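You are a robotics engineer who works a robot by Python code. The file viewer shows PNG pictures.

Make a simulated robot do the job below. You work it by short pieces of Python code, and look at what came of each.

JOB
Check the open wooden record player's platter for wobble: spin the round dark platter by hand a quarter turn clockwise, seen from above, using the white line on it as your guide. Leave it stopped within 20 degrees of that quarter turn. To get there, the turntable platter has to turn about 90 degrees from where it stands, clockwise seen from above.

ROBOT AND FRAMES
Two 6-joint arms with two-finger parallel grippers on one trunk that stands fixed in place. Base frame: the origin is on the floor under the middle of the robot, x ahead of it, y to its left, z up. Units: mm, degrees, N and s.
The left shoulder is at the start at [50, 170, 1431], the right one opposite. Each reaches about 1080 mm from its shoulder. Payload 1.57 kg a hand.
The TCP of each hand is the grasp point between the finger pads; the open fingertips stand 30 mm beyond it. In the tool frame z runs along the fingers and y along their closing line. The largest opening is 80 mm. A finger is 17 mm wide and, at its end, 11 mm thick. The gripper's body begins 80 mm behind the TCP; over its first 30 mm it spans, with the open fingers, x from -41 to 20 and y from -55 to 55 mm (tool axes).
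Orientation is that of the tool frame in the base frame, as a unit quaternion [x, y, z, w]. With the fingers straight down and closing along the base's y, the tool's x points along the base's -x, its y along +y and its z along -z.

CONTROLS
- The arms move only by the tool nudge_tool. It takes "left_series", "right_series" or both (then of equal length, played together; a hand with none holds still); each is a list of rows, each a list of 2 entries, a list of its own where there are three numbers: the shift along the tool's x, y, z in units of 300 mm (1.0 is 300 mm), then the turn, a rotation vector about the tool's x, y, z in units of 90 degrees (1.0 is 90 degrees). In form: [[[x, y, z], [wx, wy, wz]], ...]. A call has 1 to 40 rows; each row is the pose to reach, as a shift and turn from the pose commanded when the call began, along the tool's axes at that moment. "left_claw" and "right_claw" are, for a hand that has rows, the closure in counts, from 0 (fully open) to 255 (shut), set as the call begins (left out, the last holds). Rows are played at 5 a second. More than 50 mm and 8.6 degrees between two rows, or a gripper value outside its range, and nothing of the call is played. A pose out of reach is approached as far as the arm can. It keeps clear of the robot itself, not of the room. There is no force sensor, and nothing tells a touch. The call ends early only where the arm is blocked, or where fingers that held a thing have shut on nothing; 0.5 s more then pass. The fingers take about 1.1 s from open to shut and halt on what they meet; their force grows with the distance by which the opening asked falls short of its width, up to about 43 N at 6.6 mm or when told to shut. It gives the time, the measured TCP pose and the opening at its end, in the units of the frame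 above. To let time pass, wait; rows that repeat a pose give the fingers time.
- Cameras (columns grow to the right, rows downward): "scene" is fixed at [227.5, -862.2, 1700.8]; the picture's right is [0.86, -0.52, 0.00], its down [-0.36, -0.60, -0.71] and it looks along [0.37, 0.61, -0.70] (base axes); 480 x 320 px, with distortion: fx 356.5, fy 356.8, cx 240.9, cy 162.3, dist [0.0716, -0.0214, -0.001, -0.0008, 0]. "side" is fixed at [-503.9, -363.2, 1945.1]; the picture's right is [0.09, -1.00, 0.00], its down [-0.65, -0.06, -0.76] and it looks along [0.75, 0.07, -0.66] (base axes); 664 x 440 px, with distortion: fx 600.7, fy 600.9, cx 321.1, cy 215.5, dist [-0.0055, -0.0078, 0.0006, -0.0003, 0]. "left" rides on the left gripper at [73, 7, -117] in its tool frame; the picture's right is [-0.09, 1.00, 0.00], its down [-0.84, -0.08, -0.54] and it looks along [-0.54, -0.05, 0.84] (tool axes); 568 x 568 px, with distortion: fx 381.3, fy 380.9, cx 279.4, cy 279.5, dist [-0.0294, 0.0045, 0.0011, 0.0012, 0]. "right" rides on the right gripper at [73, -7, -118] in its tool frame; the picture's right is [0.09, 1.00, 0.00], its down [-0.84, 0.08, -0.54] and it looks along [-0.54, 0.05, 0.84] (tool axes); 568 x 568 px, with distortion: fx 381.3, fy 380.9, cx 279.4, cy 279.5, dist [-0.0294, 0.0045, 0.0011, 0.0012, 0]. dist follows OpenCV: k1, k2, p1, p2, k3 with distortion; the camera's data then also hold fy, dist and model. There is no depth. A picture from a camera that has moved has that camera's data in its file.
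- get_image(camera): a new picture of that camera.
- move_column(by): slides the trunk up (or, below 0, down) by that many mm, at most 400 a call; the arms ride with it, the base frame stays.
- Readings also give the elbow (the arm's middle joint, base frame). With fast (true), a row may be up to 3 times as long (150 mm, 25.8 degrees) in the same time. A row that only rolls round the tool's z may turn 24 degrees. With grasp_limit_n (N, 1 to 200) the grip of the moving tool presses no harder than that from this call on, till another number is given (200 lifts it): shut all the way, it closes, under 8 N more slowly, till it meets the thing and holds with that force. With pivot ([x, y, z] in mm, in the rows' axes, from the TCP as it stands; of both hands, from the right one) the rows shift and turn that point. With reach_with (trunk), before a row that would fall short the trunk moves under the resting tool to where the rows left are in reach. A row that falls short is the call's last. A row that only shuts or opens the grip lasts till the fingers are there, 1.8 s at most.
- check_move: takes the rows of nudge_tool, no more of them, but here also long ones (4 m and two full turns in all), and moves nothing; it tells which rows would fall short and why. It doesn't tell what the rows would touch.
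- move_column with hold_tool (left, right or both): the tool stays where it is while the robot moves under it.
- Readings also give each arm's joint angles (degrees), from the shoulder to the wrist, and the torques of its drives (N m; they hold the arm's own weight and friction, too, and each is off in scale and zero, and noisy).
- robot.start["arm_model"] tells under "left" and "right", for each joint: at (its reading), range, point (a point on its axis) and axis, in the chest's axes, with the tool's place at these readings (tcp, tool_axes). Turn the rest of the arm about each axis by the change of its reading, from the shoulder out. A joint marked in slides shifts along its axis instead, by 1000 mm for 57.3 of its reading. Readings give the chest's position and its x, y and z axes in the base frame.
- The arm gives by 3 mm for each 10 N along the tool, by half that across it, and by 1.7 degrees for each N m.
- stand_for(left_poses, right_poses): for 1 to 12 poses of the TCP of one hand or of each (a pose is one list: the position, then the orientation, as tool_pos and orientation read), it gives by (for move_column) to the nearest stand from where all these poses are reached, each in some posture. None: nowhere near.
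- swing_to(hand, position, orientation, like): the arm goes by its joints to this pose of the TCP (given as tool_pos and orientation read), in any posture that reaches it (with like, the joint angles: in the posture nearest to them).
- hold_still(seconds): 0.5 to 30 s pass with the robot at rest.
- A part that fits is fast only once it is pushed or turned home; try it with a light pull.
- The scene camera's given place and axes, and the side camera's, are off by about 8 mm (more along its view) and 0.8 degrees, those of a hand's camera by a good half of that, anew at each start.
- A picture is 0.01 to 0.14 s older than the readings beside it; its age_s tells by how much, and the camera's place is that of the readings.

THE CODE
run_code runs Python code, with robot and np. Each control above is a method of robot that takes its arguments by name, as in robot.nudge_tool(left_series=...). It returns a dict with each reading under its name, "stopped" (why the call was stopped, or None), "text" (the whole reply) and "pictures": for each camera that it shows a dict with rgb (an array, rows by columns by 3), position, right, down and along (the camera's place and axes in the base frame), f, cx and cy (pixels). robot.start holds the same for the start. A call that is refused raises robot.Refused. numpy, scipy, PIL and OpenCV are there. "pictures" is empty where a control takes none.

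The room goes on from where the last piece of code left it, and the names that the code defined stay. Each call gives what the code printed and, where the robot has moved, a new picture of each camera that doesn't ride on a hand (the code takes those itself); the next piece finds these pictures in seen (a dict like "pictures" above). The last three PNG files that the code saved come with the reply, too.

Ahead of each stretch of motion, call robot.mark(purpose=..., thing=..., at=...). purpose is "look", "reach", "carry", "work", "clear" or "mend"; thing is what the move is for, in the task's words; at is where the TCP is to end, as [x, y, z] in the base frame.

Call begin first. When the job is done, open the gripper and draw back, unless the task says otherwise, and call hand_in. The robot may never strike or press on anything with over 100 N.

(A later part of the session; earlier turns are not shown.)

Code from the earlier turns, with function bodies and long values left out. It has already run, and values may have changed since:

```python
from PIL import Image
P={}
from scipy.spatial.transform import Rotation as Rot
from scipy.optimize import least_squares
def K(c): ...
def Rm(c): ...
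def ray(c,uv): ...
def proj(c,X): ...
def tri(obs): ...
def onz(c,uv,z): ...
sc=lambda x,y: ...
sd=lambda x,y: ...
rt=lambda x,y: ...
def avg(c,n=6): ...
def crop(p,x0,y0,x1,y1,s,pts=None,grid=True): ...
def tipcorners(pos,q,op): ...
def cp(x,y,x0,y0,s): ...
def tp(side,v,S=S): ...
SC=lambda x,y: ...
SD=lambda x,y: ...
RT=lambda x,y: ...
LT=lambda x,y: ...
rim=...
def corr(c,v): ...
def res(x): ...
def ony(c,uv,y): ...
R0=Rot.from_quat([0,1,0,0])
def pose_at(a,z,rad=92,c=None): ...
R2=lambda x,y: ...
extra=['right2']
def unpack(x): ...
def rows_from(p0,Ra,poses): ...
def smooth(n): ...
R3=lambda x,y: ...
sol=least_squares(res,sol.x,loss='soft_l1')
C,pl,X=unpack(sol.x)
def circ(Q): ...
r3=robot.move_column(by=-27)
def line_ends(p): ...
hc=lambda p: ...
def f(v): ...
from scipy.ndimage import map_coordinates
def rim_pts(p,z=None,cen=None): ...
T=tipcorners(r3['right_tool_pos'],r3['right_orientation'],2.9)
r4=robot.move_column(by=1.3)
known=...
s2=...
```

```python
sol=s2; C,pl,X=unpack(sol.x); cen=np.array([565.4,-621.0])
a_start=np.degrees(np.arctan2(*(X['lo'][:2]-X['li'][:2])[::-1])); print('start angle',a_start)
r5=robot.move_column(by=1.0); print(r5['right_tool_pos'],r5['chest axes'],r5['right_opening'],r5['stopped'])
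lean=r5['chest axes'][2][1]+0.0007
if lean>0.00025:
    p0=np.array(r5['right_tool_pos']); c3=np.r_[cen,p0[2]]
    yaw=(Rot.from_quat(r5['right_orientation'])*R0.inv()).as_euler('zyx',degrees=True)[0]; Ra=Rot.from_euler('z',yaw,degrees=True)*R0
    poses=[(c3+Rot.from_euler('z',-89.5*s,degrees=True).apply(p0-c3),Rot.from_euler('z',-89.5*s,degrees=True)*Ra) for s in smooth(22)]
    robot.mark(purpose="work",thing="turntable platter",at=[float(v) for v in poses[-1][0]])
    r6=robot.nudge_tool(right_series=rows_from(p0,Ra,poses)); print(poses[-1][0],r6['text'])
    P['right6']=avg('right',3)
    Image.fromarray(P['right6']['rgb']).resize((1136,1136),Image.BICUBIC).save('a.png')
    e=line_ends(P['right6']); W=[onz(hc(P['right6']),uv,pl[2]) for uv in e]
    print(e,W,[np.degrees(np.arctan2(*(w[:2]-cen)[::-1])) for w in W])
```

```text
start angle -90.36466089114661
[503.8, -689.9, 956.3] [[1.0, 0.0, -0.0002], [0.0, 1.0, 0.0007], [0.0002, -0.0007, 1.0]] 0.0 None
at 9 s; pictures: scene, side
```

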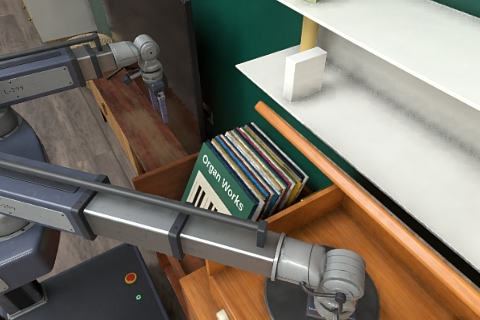

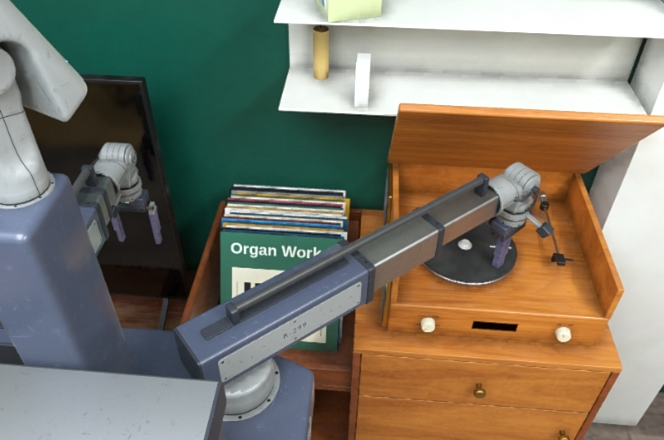

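```python
print(r5['text'])
P['right5b']=avg('right',4)
for k in('right3','right4','right5','right5b'):
    uvs=rim_pts(P[k]); Q=np.array([onz(hc(P[k]),uv,pl[2]) for uv in uvs]); cc,sd_=circ(Q); h=hc(P[k])['position'][2]-pl[2]
    W=[onz(hc(P[k]),uv,pl[2]) for uv in line_ends(P[k])]
    print(k,len(uvs),cc,sd_,'cam height',h,'if r=120.3:',h*120.3/cc[2],[np.degrees(np.arctan2(*(w[:2]-cc[:2])[::-1])) for w in W])
Image.fromarray(P['right5b']['rgb']).resize((1136,1136),Image.BICUBIC).save('a.png')
```

```text
clock: 8.8
left_tool_pos: [508.3, 168.9, 956.3]
left_orientation: [0.0, 1.0, 0.001, 0.0]
left_opening: 80.0
left_joint angles: [-0.1, 0.0, 1.7, 1.7, 0.0, -90.0, 0.1]
left_joint torques: [0.38, -0.06, 0.36, 0.25, 0.01, -0.02, -0.05]
left_elbow: [406.1, 168.5, 1175.5]
right_tool_pos: [503.8, -689.9, 956.3]
right_orientation: [-0.384, 0.924, -0.001, 0.001]
right_opening: 0.0
right_joint angles: [48.8, 0.0, 8.6, 7.9, 0.0, -89.9, -94.0]
right_joint torques: [0.03, -0.07, -0.21, -0.24, 0.0, 0.1, 0.04]
right_elbow: [438.1, -611.4, 1175.6]
trunk travel left (down, up): [-683.0, 287.0]
chest position: [-0.4, -2.0, 1177.0]
chest axes: [[1.0, 0.0, -0.0002], [0.0, 1.0, 0.0007], [0.0002, -0.0007, 1.0]]
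right3 51 [ 564.51 -620.22  119.38] 0.13318940350670458 cam height 166.45794854418784 if r=120.3: 167.74659588506879 [np.float64(-89.78723543920289), np.float64(-89.6746550097968)]
right4 51 [ 565.39 -621.19  120.31] 0.14390171443679128 cam height 148.65293426678534 if r=120.3: 148.63504498979432 [np.float64(-92.21127505786468), np.float64(-92.08829853934954)]
right5 51 [ 565.42 -621.11  120.39] 0.13814928112047184 cam height 148.75189987998112 if r=120.3: 148.6459533497152 [np.float64(-91.2220707312121), np.float64(-91.07839274868687)]
right5b 51 [ 563.84 -619.61  120.11] 0.15725315091212658 cam height 148.55275027521373 if r=120.3: 148.78456009286054 [np.float64(-89.86475205465217), np.float64(-89.65478251023009)]
at 9 s; pictures: a.png
```

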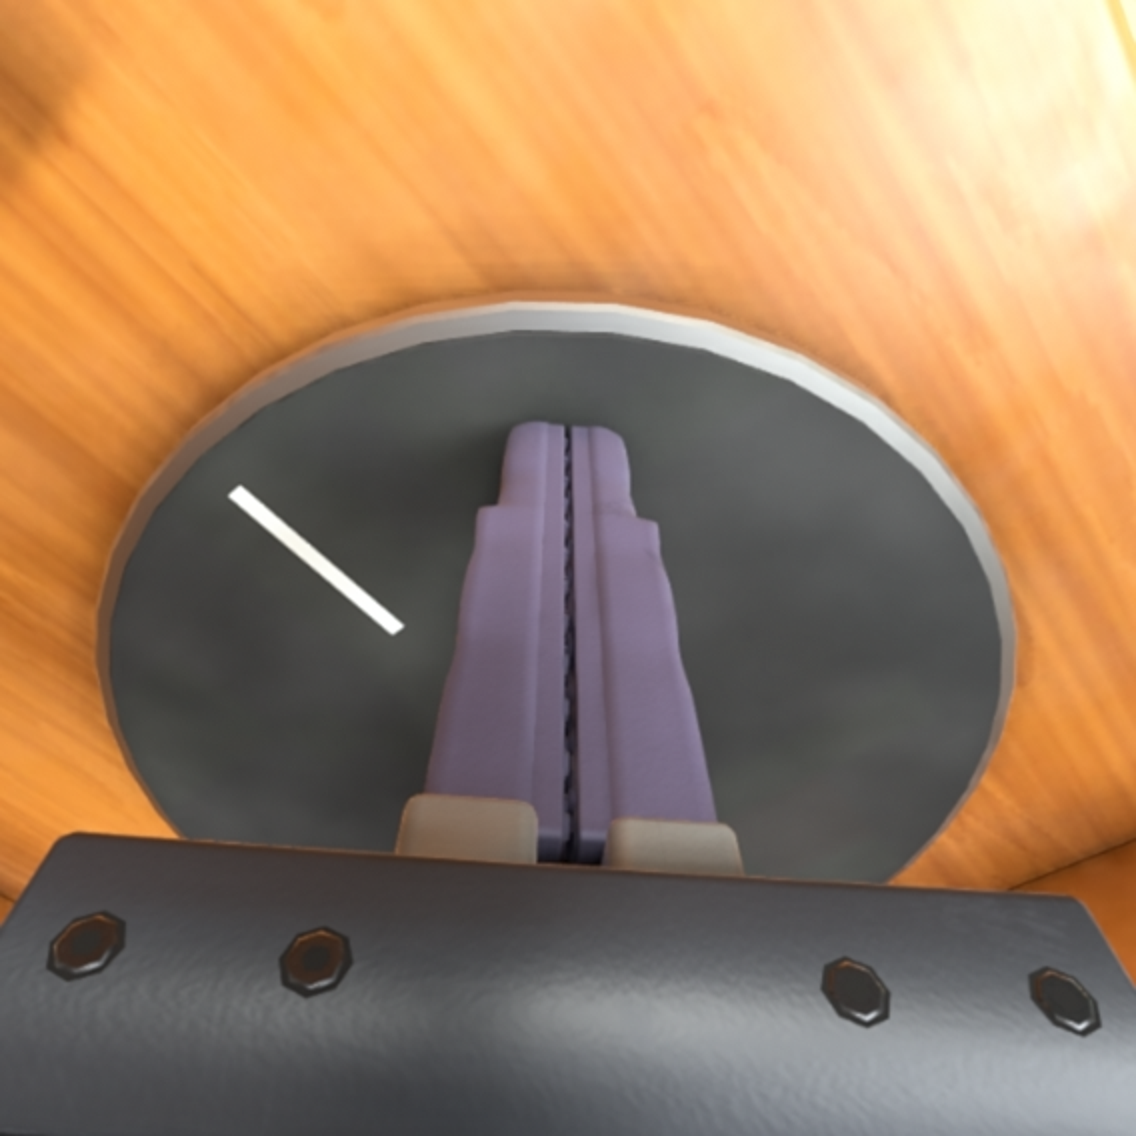

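```python
cen=np.array([564.6,-620.4])
robot.mark(purpose="work",thing="turntable platter",at=[495,-560,956])
r5=robot.move_column(by=-0.6); print(r5['right_tool_pos'],r5['chest axes'],r5['right_opening'],r5['stopped'])
lean=r5['chest axes'][2][1]+0.0007
def arc(r5,ang=-90):
    p0=np.array(r5['right_tool_pos']); c3=np.r_[cen,p0[2]]
    yaw=(Rot.from_quat(r5['right_orientation'])*R0.inv()).as_euler('zyx',degrees=True)[0]; Ra=Rot.from_euler('z',yaw,degrees=True)*R0
    poses=[(c3+Rot.from_euler('z',ang*s,degrees=True).apply(p0-c3),Rot.from_euler('z',ang*s,degrees=True)*Ra) for s in smooth(22)]
    r6=robot.nudge_tool(right_series=rows_from(p0,Ra,poses)); print(poses[-1][0],r6['text']); return r6
def measure(k):
    P[k]=avg('right',3)
    Image.fromarray(P[k]['rgb']).resize((1136,1136),Image.BICUBIC).save('a.png')
    uvs=rim_pts(P[k]); cc,sd_=circ(np.array([onz(hc(P[k]),uv,pl[2]) for uv in uvs])); h=hc(P[k])['position'][2]-pl[2]
    print(cc,sd_,'cam height',h*120.3/cc[2]); e=line_ends(P[k])
    if e is not None: print('line',[np.degrees(np.arctan2(*(onz(hc(P[k]),uv,pl[2])[:2]-cc[:2])[::-1])) for uv in e])
if 0.00005<lean<0.0016:
    r6=arc(r5); measure('right6')
```

```text
[504.6, -690.4, 955.9] [[1.0, 0.0, -0.0002], [0.0, 1.0, 0.0007], [0.0002, -0.0007, 1.0]] 0.0 None
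at 9 s; pictures: scene, side
```

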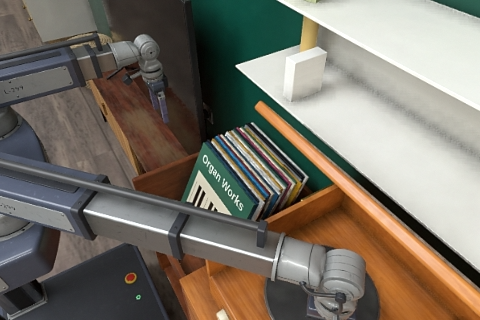

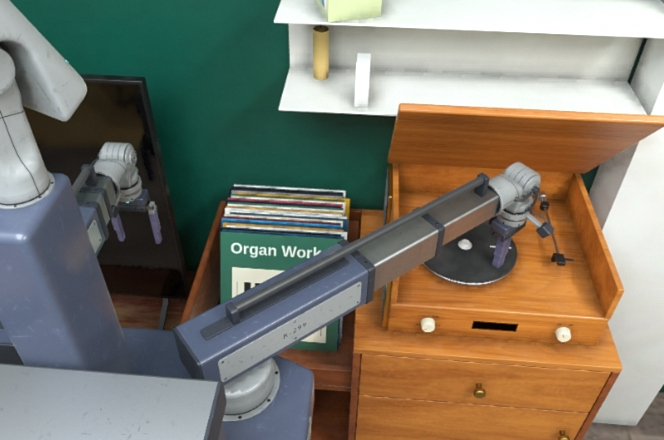

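```python
print(r5['text']); measure('right5c')
Image.fromarray(np.hstack([crop(P[k],240,195,330,285,4) for k in('right3','right5','right5b','right5c')])).save('b.png')
```

```text
clock: 9.3
left_tool_pos: [508.7, 169.0, 956.5]
left_orientation: [0.0, 1.0, 0.001, 0.0]
left_opening: 80.0
left_joint angles: [-0.1, 0.0, 1.7, 1.7, 0.0, -90.0, 0.1]
left_joint torques: [0.12, -0.04, 0.1, -0.16, 0.0, -0.02, -0.01]
left_elbow: [409.3, 170.1, 1174.9]
right_tool_pos: [504.6, -690.4, 955.9]
right_orientation: [-0.384, 0.924, -0.001, 0.001]
right_opening: 0.0
right_joint angles: [48.8, 0.0, 8.6, 8.0, 0.0, -89.9, -94.0]
right_joint torques: [0.23, -0.07, 0.14, 0.04, 0.01, 0.0, -0.03]
right_elbow: [439.8, -615.5, 1177.4]
trunk travel left (down, up): [-682.0, 288.0]
chest position: [-0.4, -2.0, 1177.2]
chest axes: [[1.0, 0.0, -0.0002], [0.0, 1.0, 0.0007], [0.0002, -0.0007, 1.0]]
[ 565.81 -621.12  120.21] 0.12431056463314402 cam height 148.9647881702632
line [np.float64(-89.86890994889718), np.float64(-89.70460753820942)]
at 9 s; pictures: a.png, b.png
```

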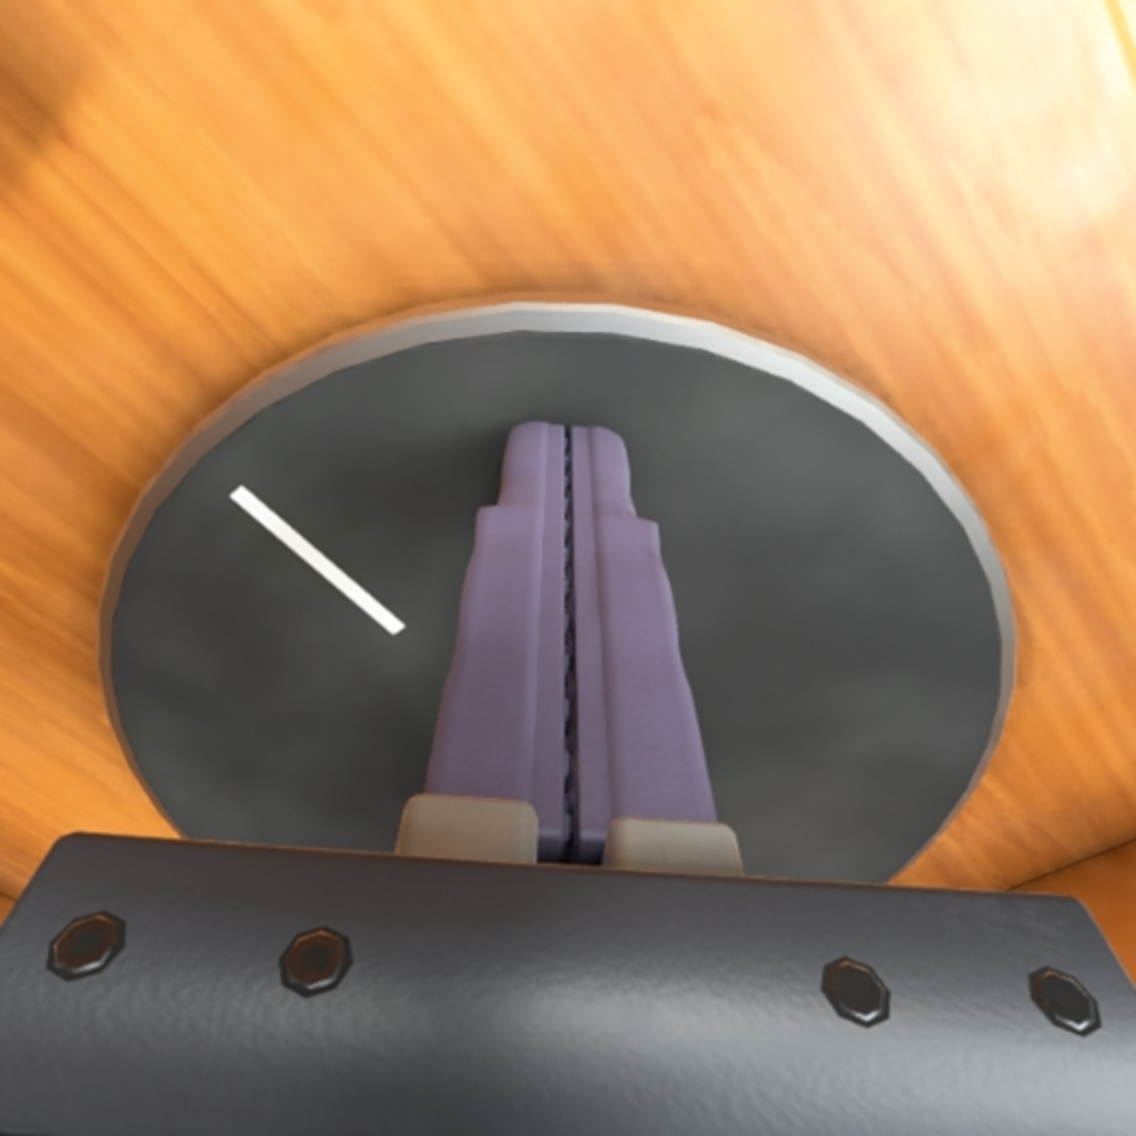

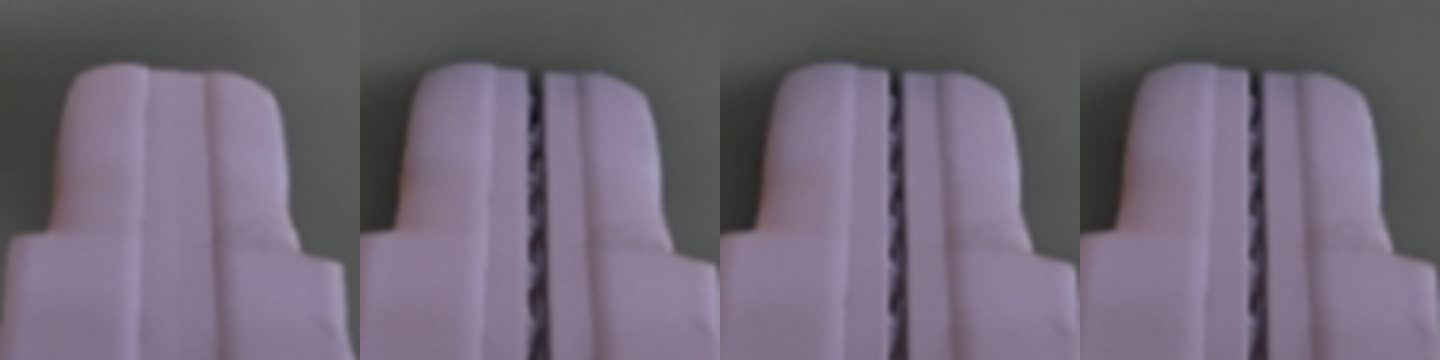

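```python
r5=robot.move_column(by=-1.2); print(r5['right_tool_pos'],r5['chest axes'],r5['right_opening'],r5['right_joint torques'],r5['stopped'])
lean=r5['chest axes'][2][1]+0.0007
pp=robot.get_image(camera='right')['pictures']['right']
cc,_=circ(np.array([onz(hc(pp),uv,pl[2]) for uv in rim_pts(pp)])); hh=(hc(pp)['position'][2]-pl[2])*120.3/cc[2]; print(lean,hh)
if (lean>0.00005 or hh<148.75) and lean<0.002:
    r6=arc(r5); measure('right6')
```

```text
[502.9, -688.5, 954.9] [[1.0, 0.0, 0.0005], [0.0001, 1.0, -0.0001], [-0.0005, 0.0001, 1.0]] 0.0 [-0.42, -0.07, 0.08, -0.19, 0.14, -0.08, -0.01] None
0.0008 148.65083113970908
[ 496.5 -558.7  954.9] clock: 14.5
left_tool_pos: [509.2, 170.2, 956.2]
left_orientation: [0.0, 1.0, 0.0, 0.0]
left_opening: 80.0
left_joint angles: [0.0, 0.0, 1.7, 1.7, 0.0, -90.0, 0.0]
left_joint torques: [-0.05, -0.05, -0.04, -0.24, 0.01, -0.02, -0.01]
left_elbow: [408.3, 172.0, 1177.0]
right_tool_pos: [496.9, -558.2, 955.6]
right_orientation: [0.381, 0.925, -0.001, 0.0]
right_opening: 0.0
right_joint angles: [40.9, 0.0, 5.8, 5.2, -0.1, -90.1, 3.8]
right_joint torques: [-0.39, -0.06, 2.27, 1.51, 0.05, 0.48, 0.01]
right_elbow: [420.9, -492.4, 1173.6]
right joints allow a turn about the tool's z of: [160.0, -170.0]
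trunk travel left (down, up): [-681.0, 289.0]
chest position: [-0.0, 0.9, 1175.6]
chest axes: [[1.0, 0.0, 0.0006], [0.0, 1.0, -0.0003], [-0.0006, 0.0003, 1.0]]
[ 567.3  -619.79  120.27] 0.15588479502224234 cam height 148.68836124369366
line [np.float64(179.29187051838088), np.float64(179.6379561750789)]
at 15 s; pictures: scene, side, a.png
```

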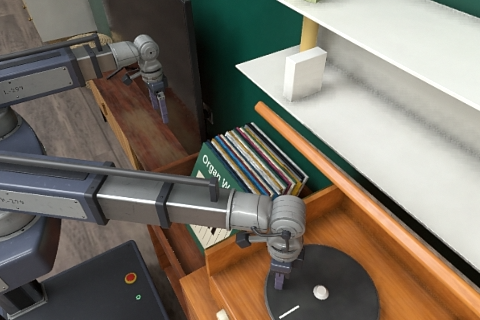

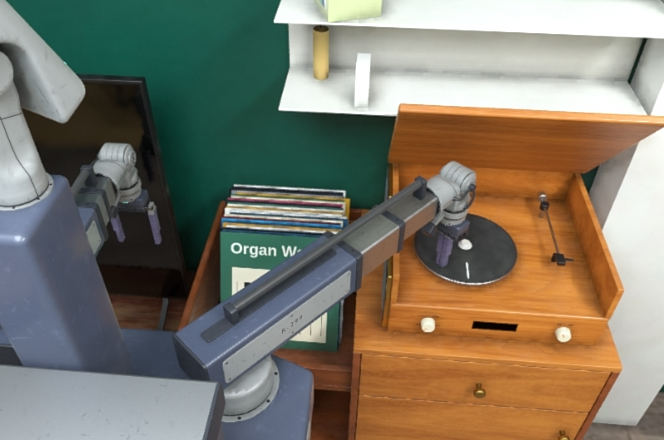

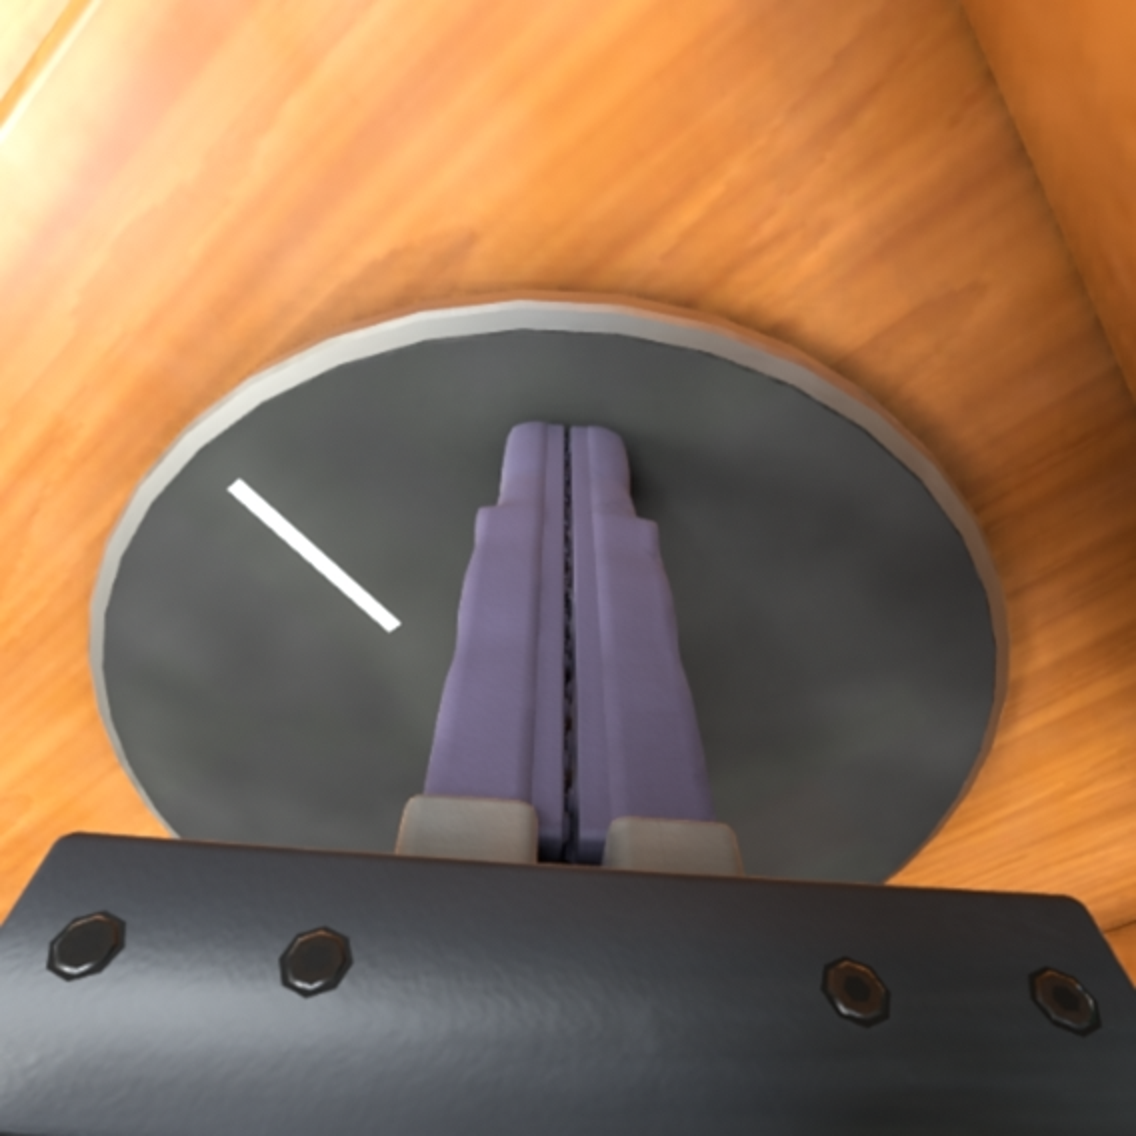

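```python
robot.mark(purpose="clear",thing="turntable platter",at=[250,-620,978])
r7=robot.move_column(by=23); print(r7['right_tool_pos'],r7['stopped'])
measure('right7')
p0=np.array(r7['right_tool_pos']); yaw=(Rot.from_quat(r7['right_orientation'])*R0.inv()).as_euler('zyx',degrees=True)[0]; Ra=Rot.from_euler('z',yaw,degrees=True)*R0
pE=np.array([250,-620,p0[2]])
rows=rows_from(p0,Ra,[(p0+(pE-p0)*s,Ra) for s in smooth(10)])
ck=robot.check_move(right_series=rows)['text']; print(ck)
if r7['stopped'] is None and 'every row' in ck:
    r8=robot.nudge_tool(right_series=rows,right_claw=0); print(r8['text'])
    P['side8']=avg('side',3);P['scene8']=avg('scene',3)
    Image.fromarray(np.hstack([crop(P[k],370,90,664,400,3) for k in('side2','side8')])).save('b.png')
    Image.fromarray(np.hstack([crop(P[k],200,200,400,320,4) for k in('scene2','scene8')])).save('c.png')
```

```text
[497.7, -559.4, 977.0] None
[ 566.02 -620.4   120.63] 0.1804279809082281 cam height 170.57532085034097
line [np.float64(178.86573980234124), np.float64(179.07901894421332)]
every row is in reach
clock: 18.0
left_tool_pos: [508.9, 168.7, 978.1]
left_orientation: [0.0, 1.0, 0.001, 0.0]
left_opening: 80.0
left_joint angles: [-0.1, 0.0, 1.7, 1.7, 0.0, -90.0, 0.1]
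left_joint torques: [-0.12, -0.05, 0.02, 0.0, 0.01, 0.0, -0.01]
left_elbow: [407.9, 170.4, 1197.7]
right_tool_pos: [249.0, -619.2, 977.7]
right_orientation: [0.38, 0.925, -0.001, 0.001]
right_opening: 79.6
right_joint angles: [66.1, 0.0, 2.9, 2.3, 0.0, -89.9, -21.4]
right_joint torques: [-0.43, -0.07, 0.42, 0.01, -0.04, -0.02, 0.05]
right_elbow: [206.7, -529.5, 1198.9]
right joints allow a turn about the tool's z of: [190.0, -150.0]
trunk travel left (down, up): [-704.0, 266.0]
chest position: [-0.1, -0.3, 1198.6]
chest axes: [[1.0, 0.0, 0.0001], [0.0, 1.0, 0.0006], [-0.0001, -0.0006, 1.0]]
at 18 s; pictures: scene, side, a.png, b.png, c.png
```

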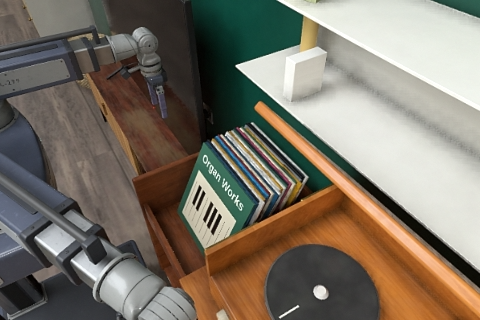

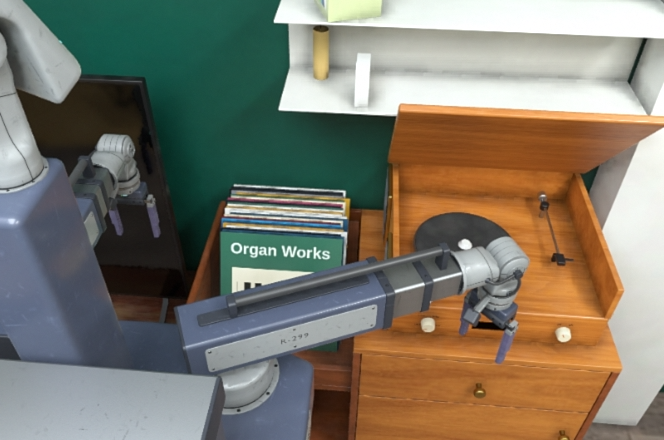

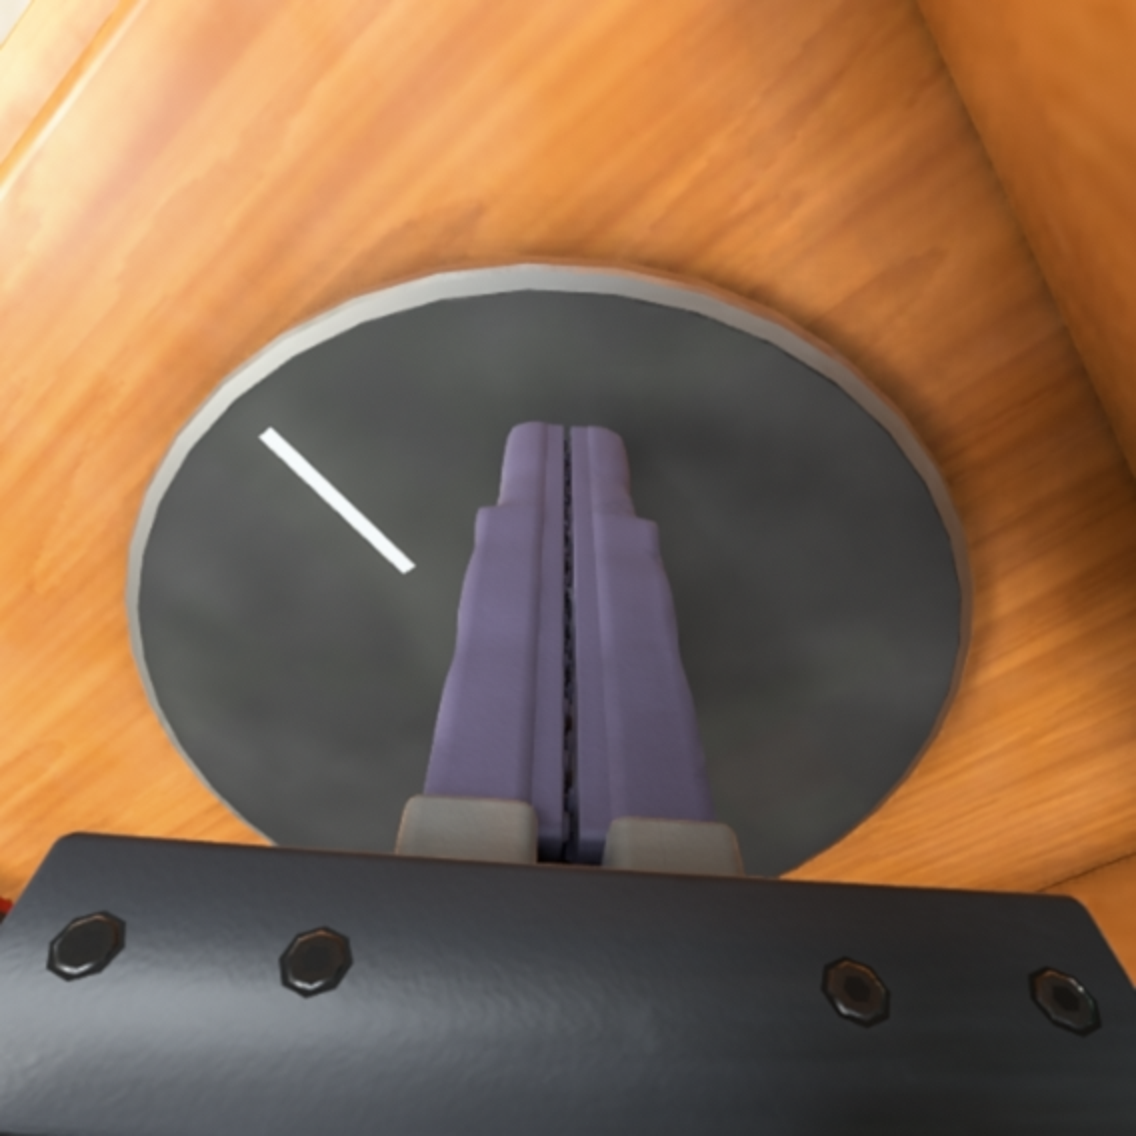

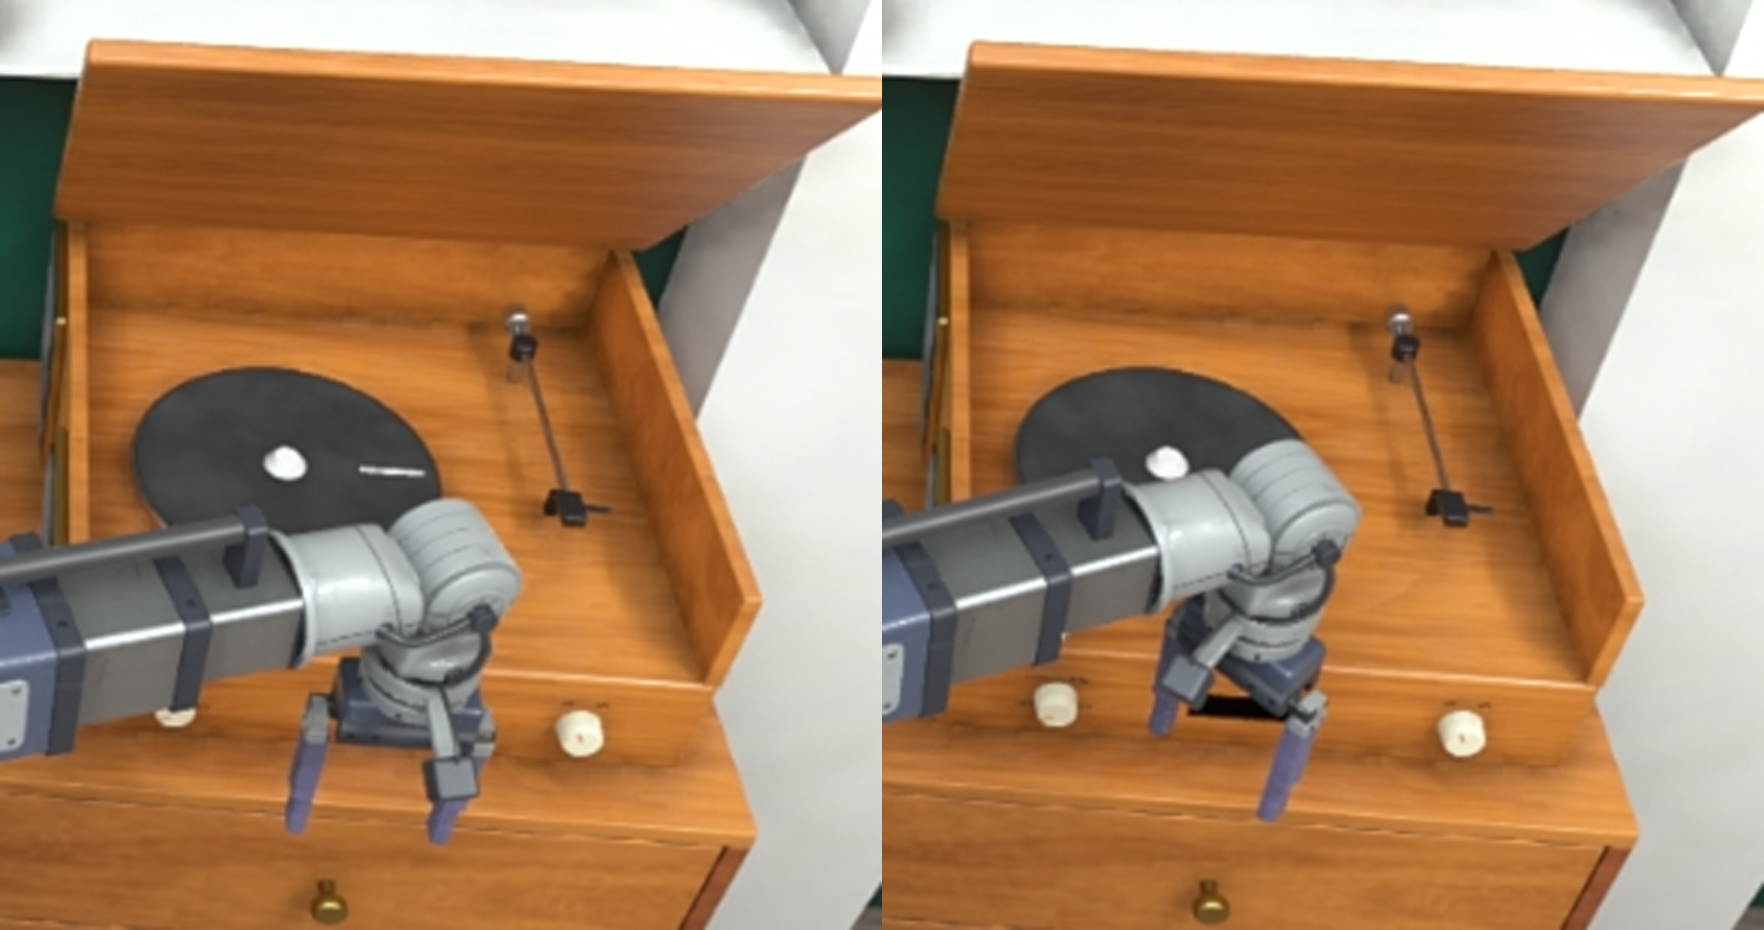

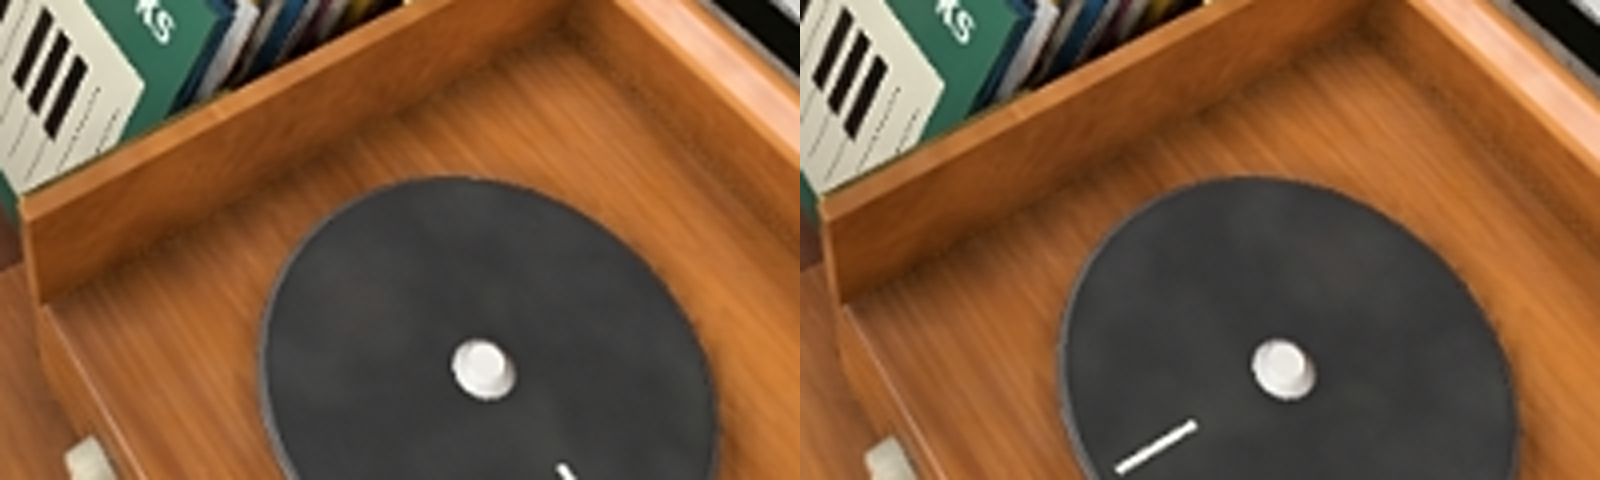

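```python
a=onz(C['scene'],cp(396,424,200,200,4),pl[2]); b=onz(C['scene'],cp(317,471,200,200,4),pl[2])
ang=np.degrees(np.arctan2(*(b-a)[:2][::-1])); print(a,b,ang,'clockwise turn',(-89.8-ang)%360)
```

```text
[ 505.12 -618.6   925.47] [ 454.53 -616.59  925.47] 177.72093708716358 clockwise turn 92.47906291283641
at 18 s; pictures: none, as the robot has not moved
```

Request:
hand_in()

```text
Handed in.
```

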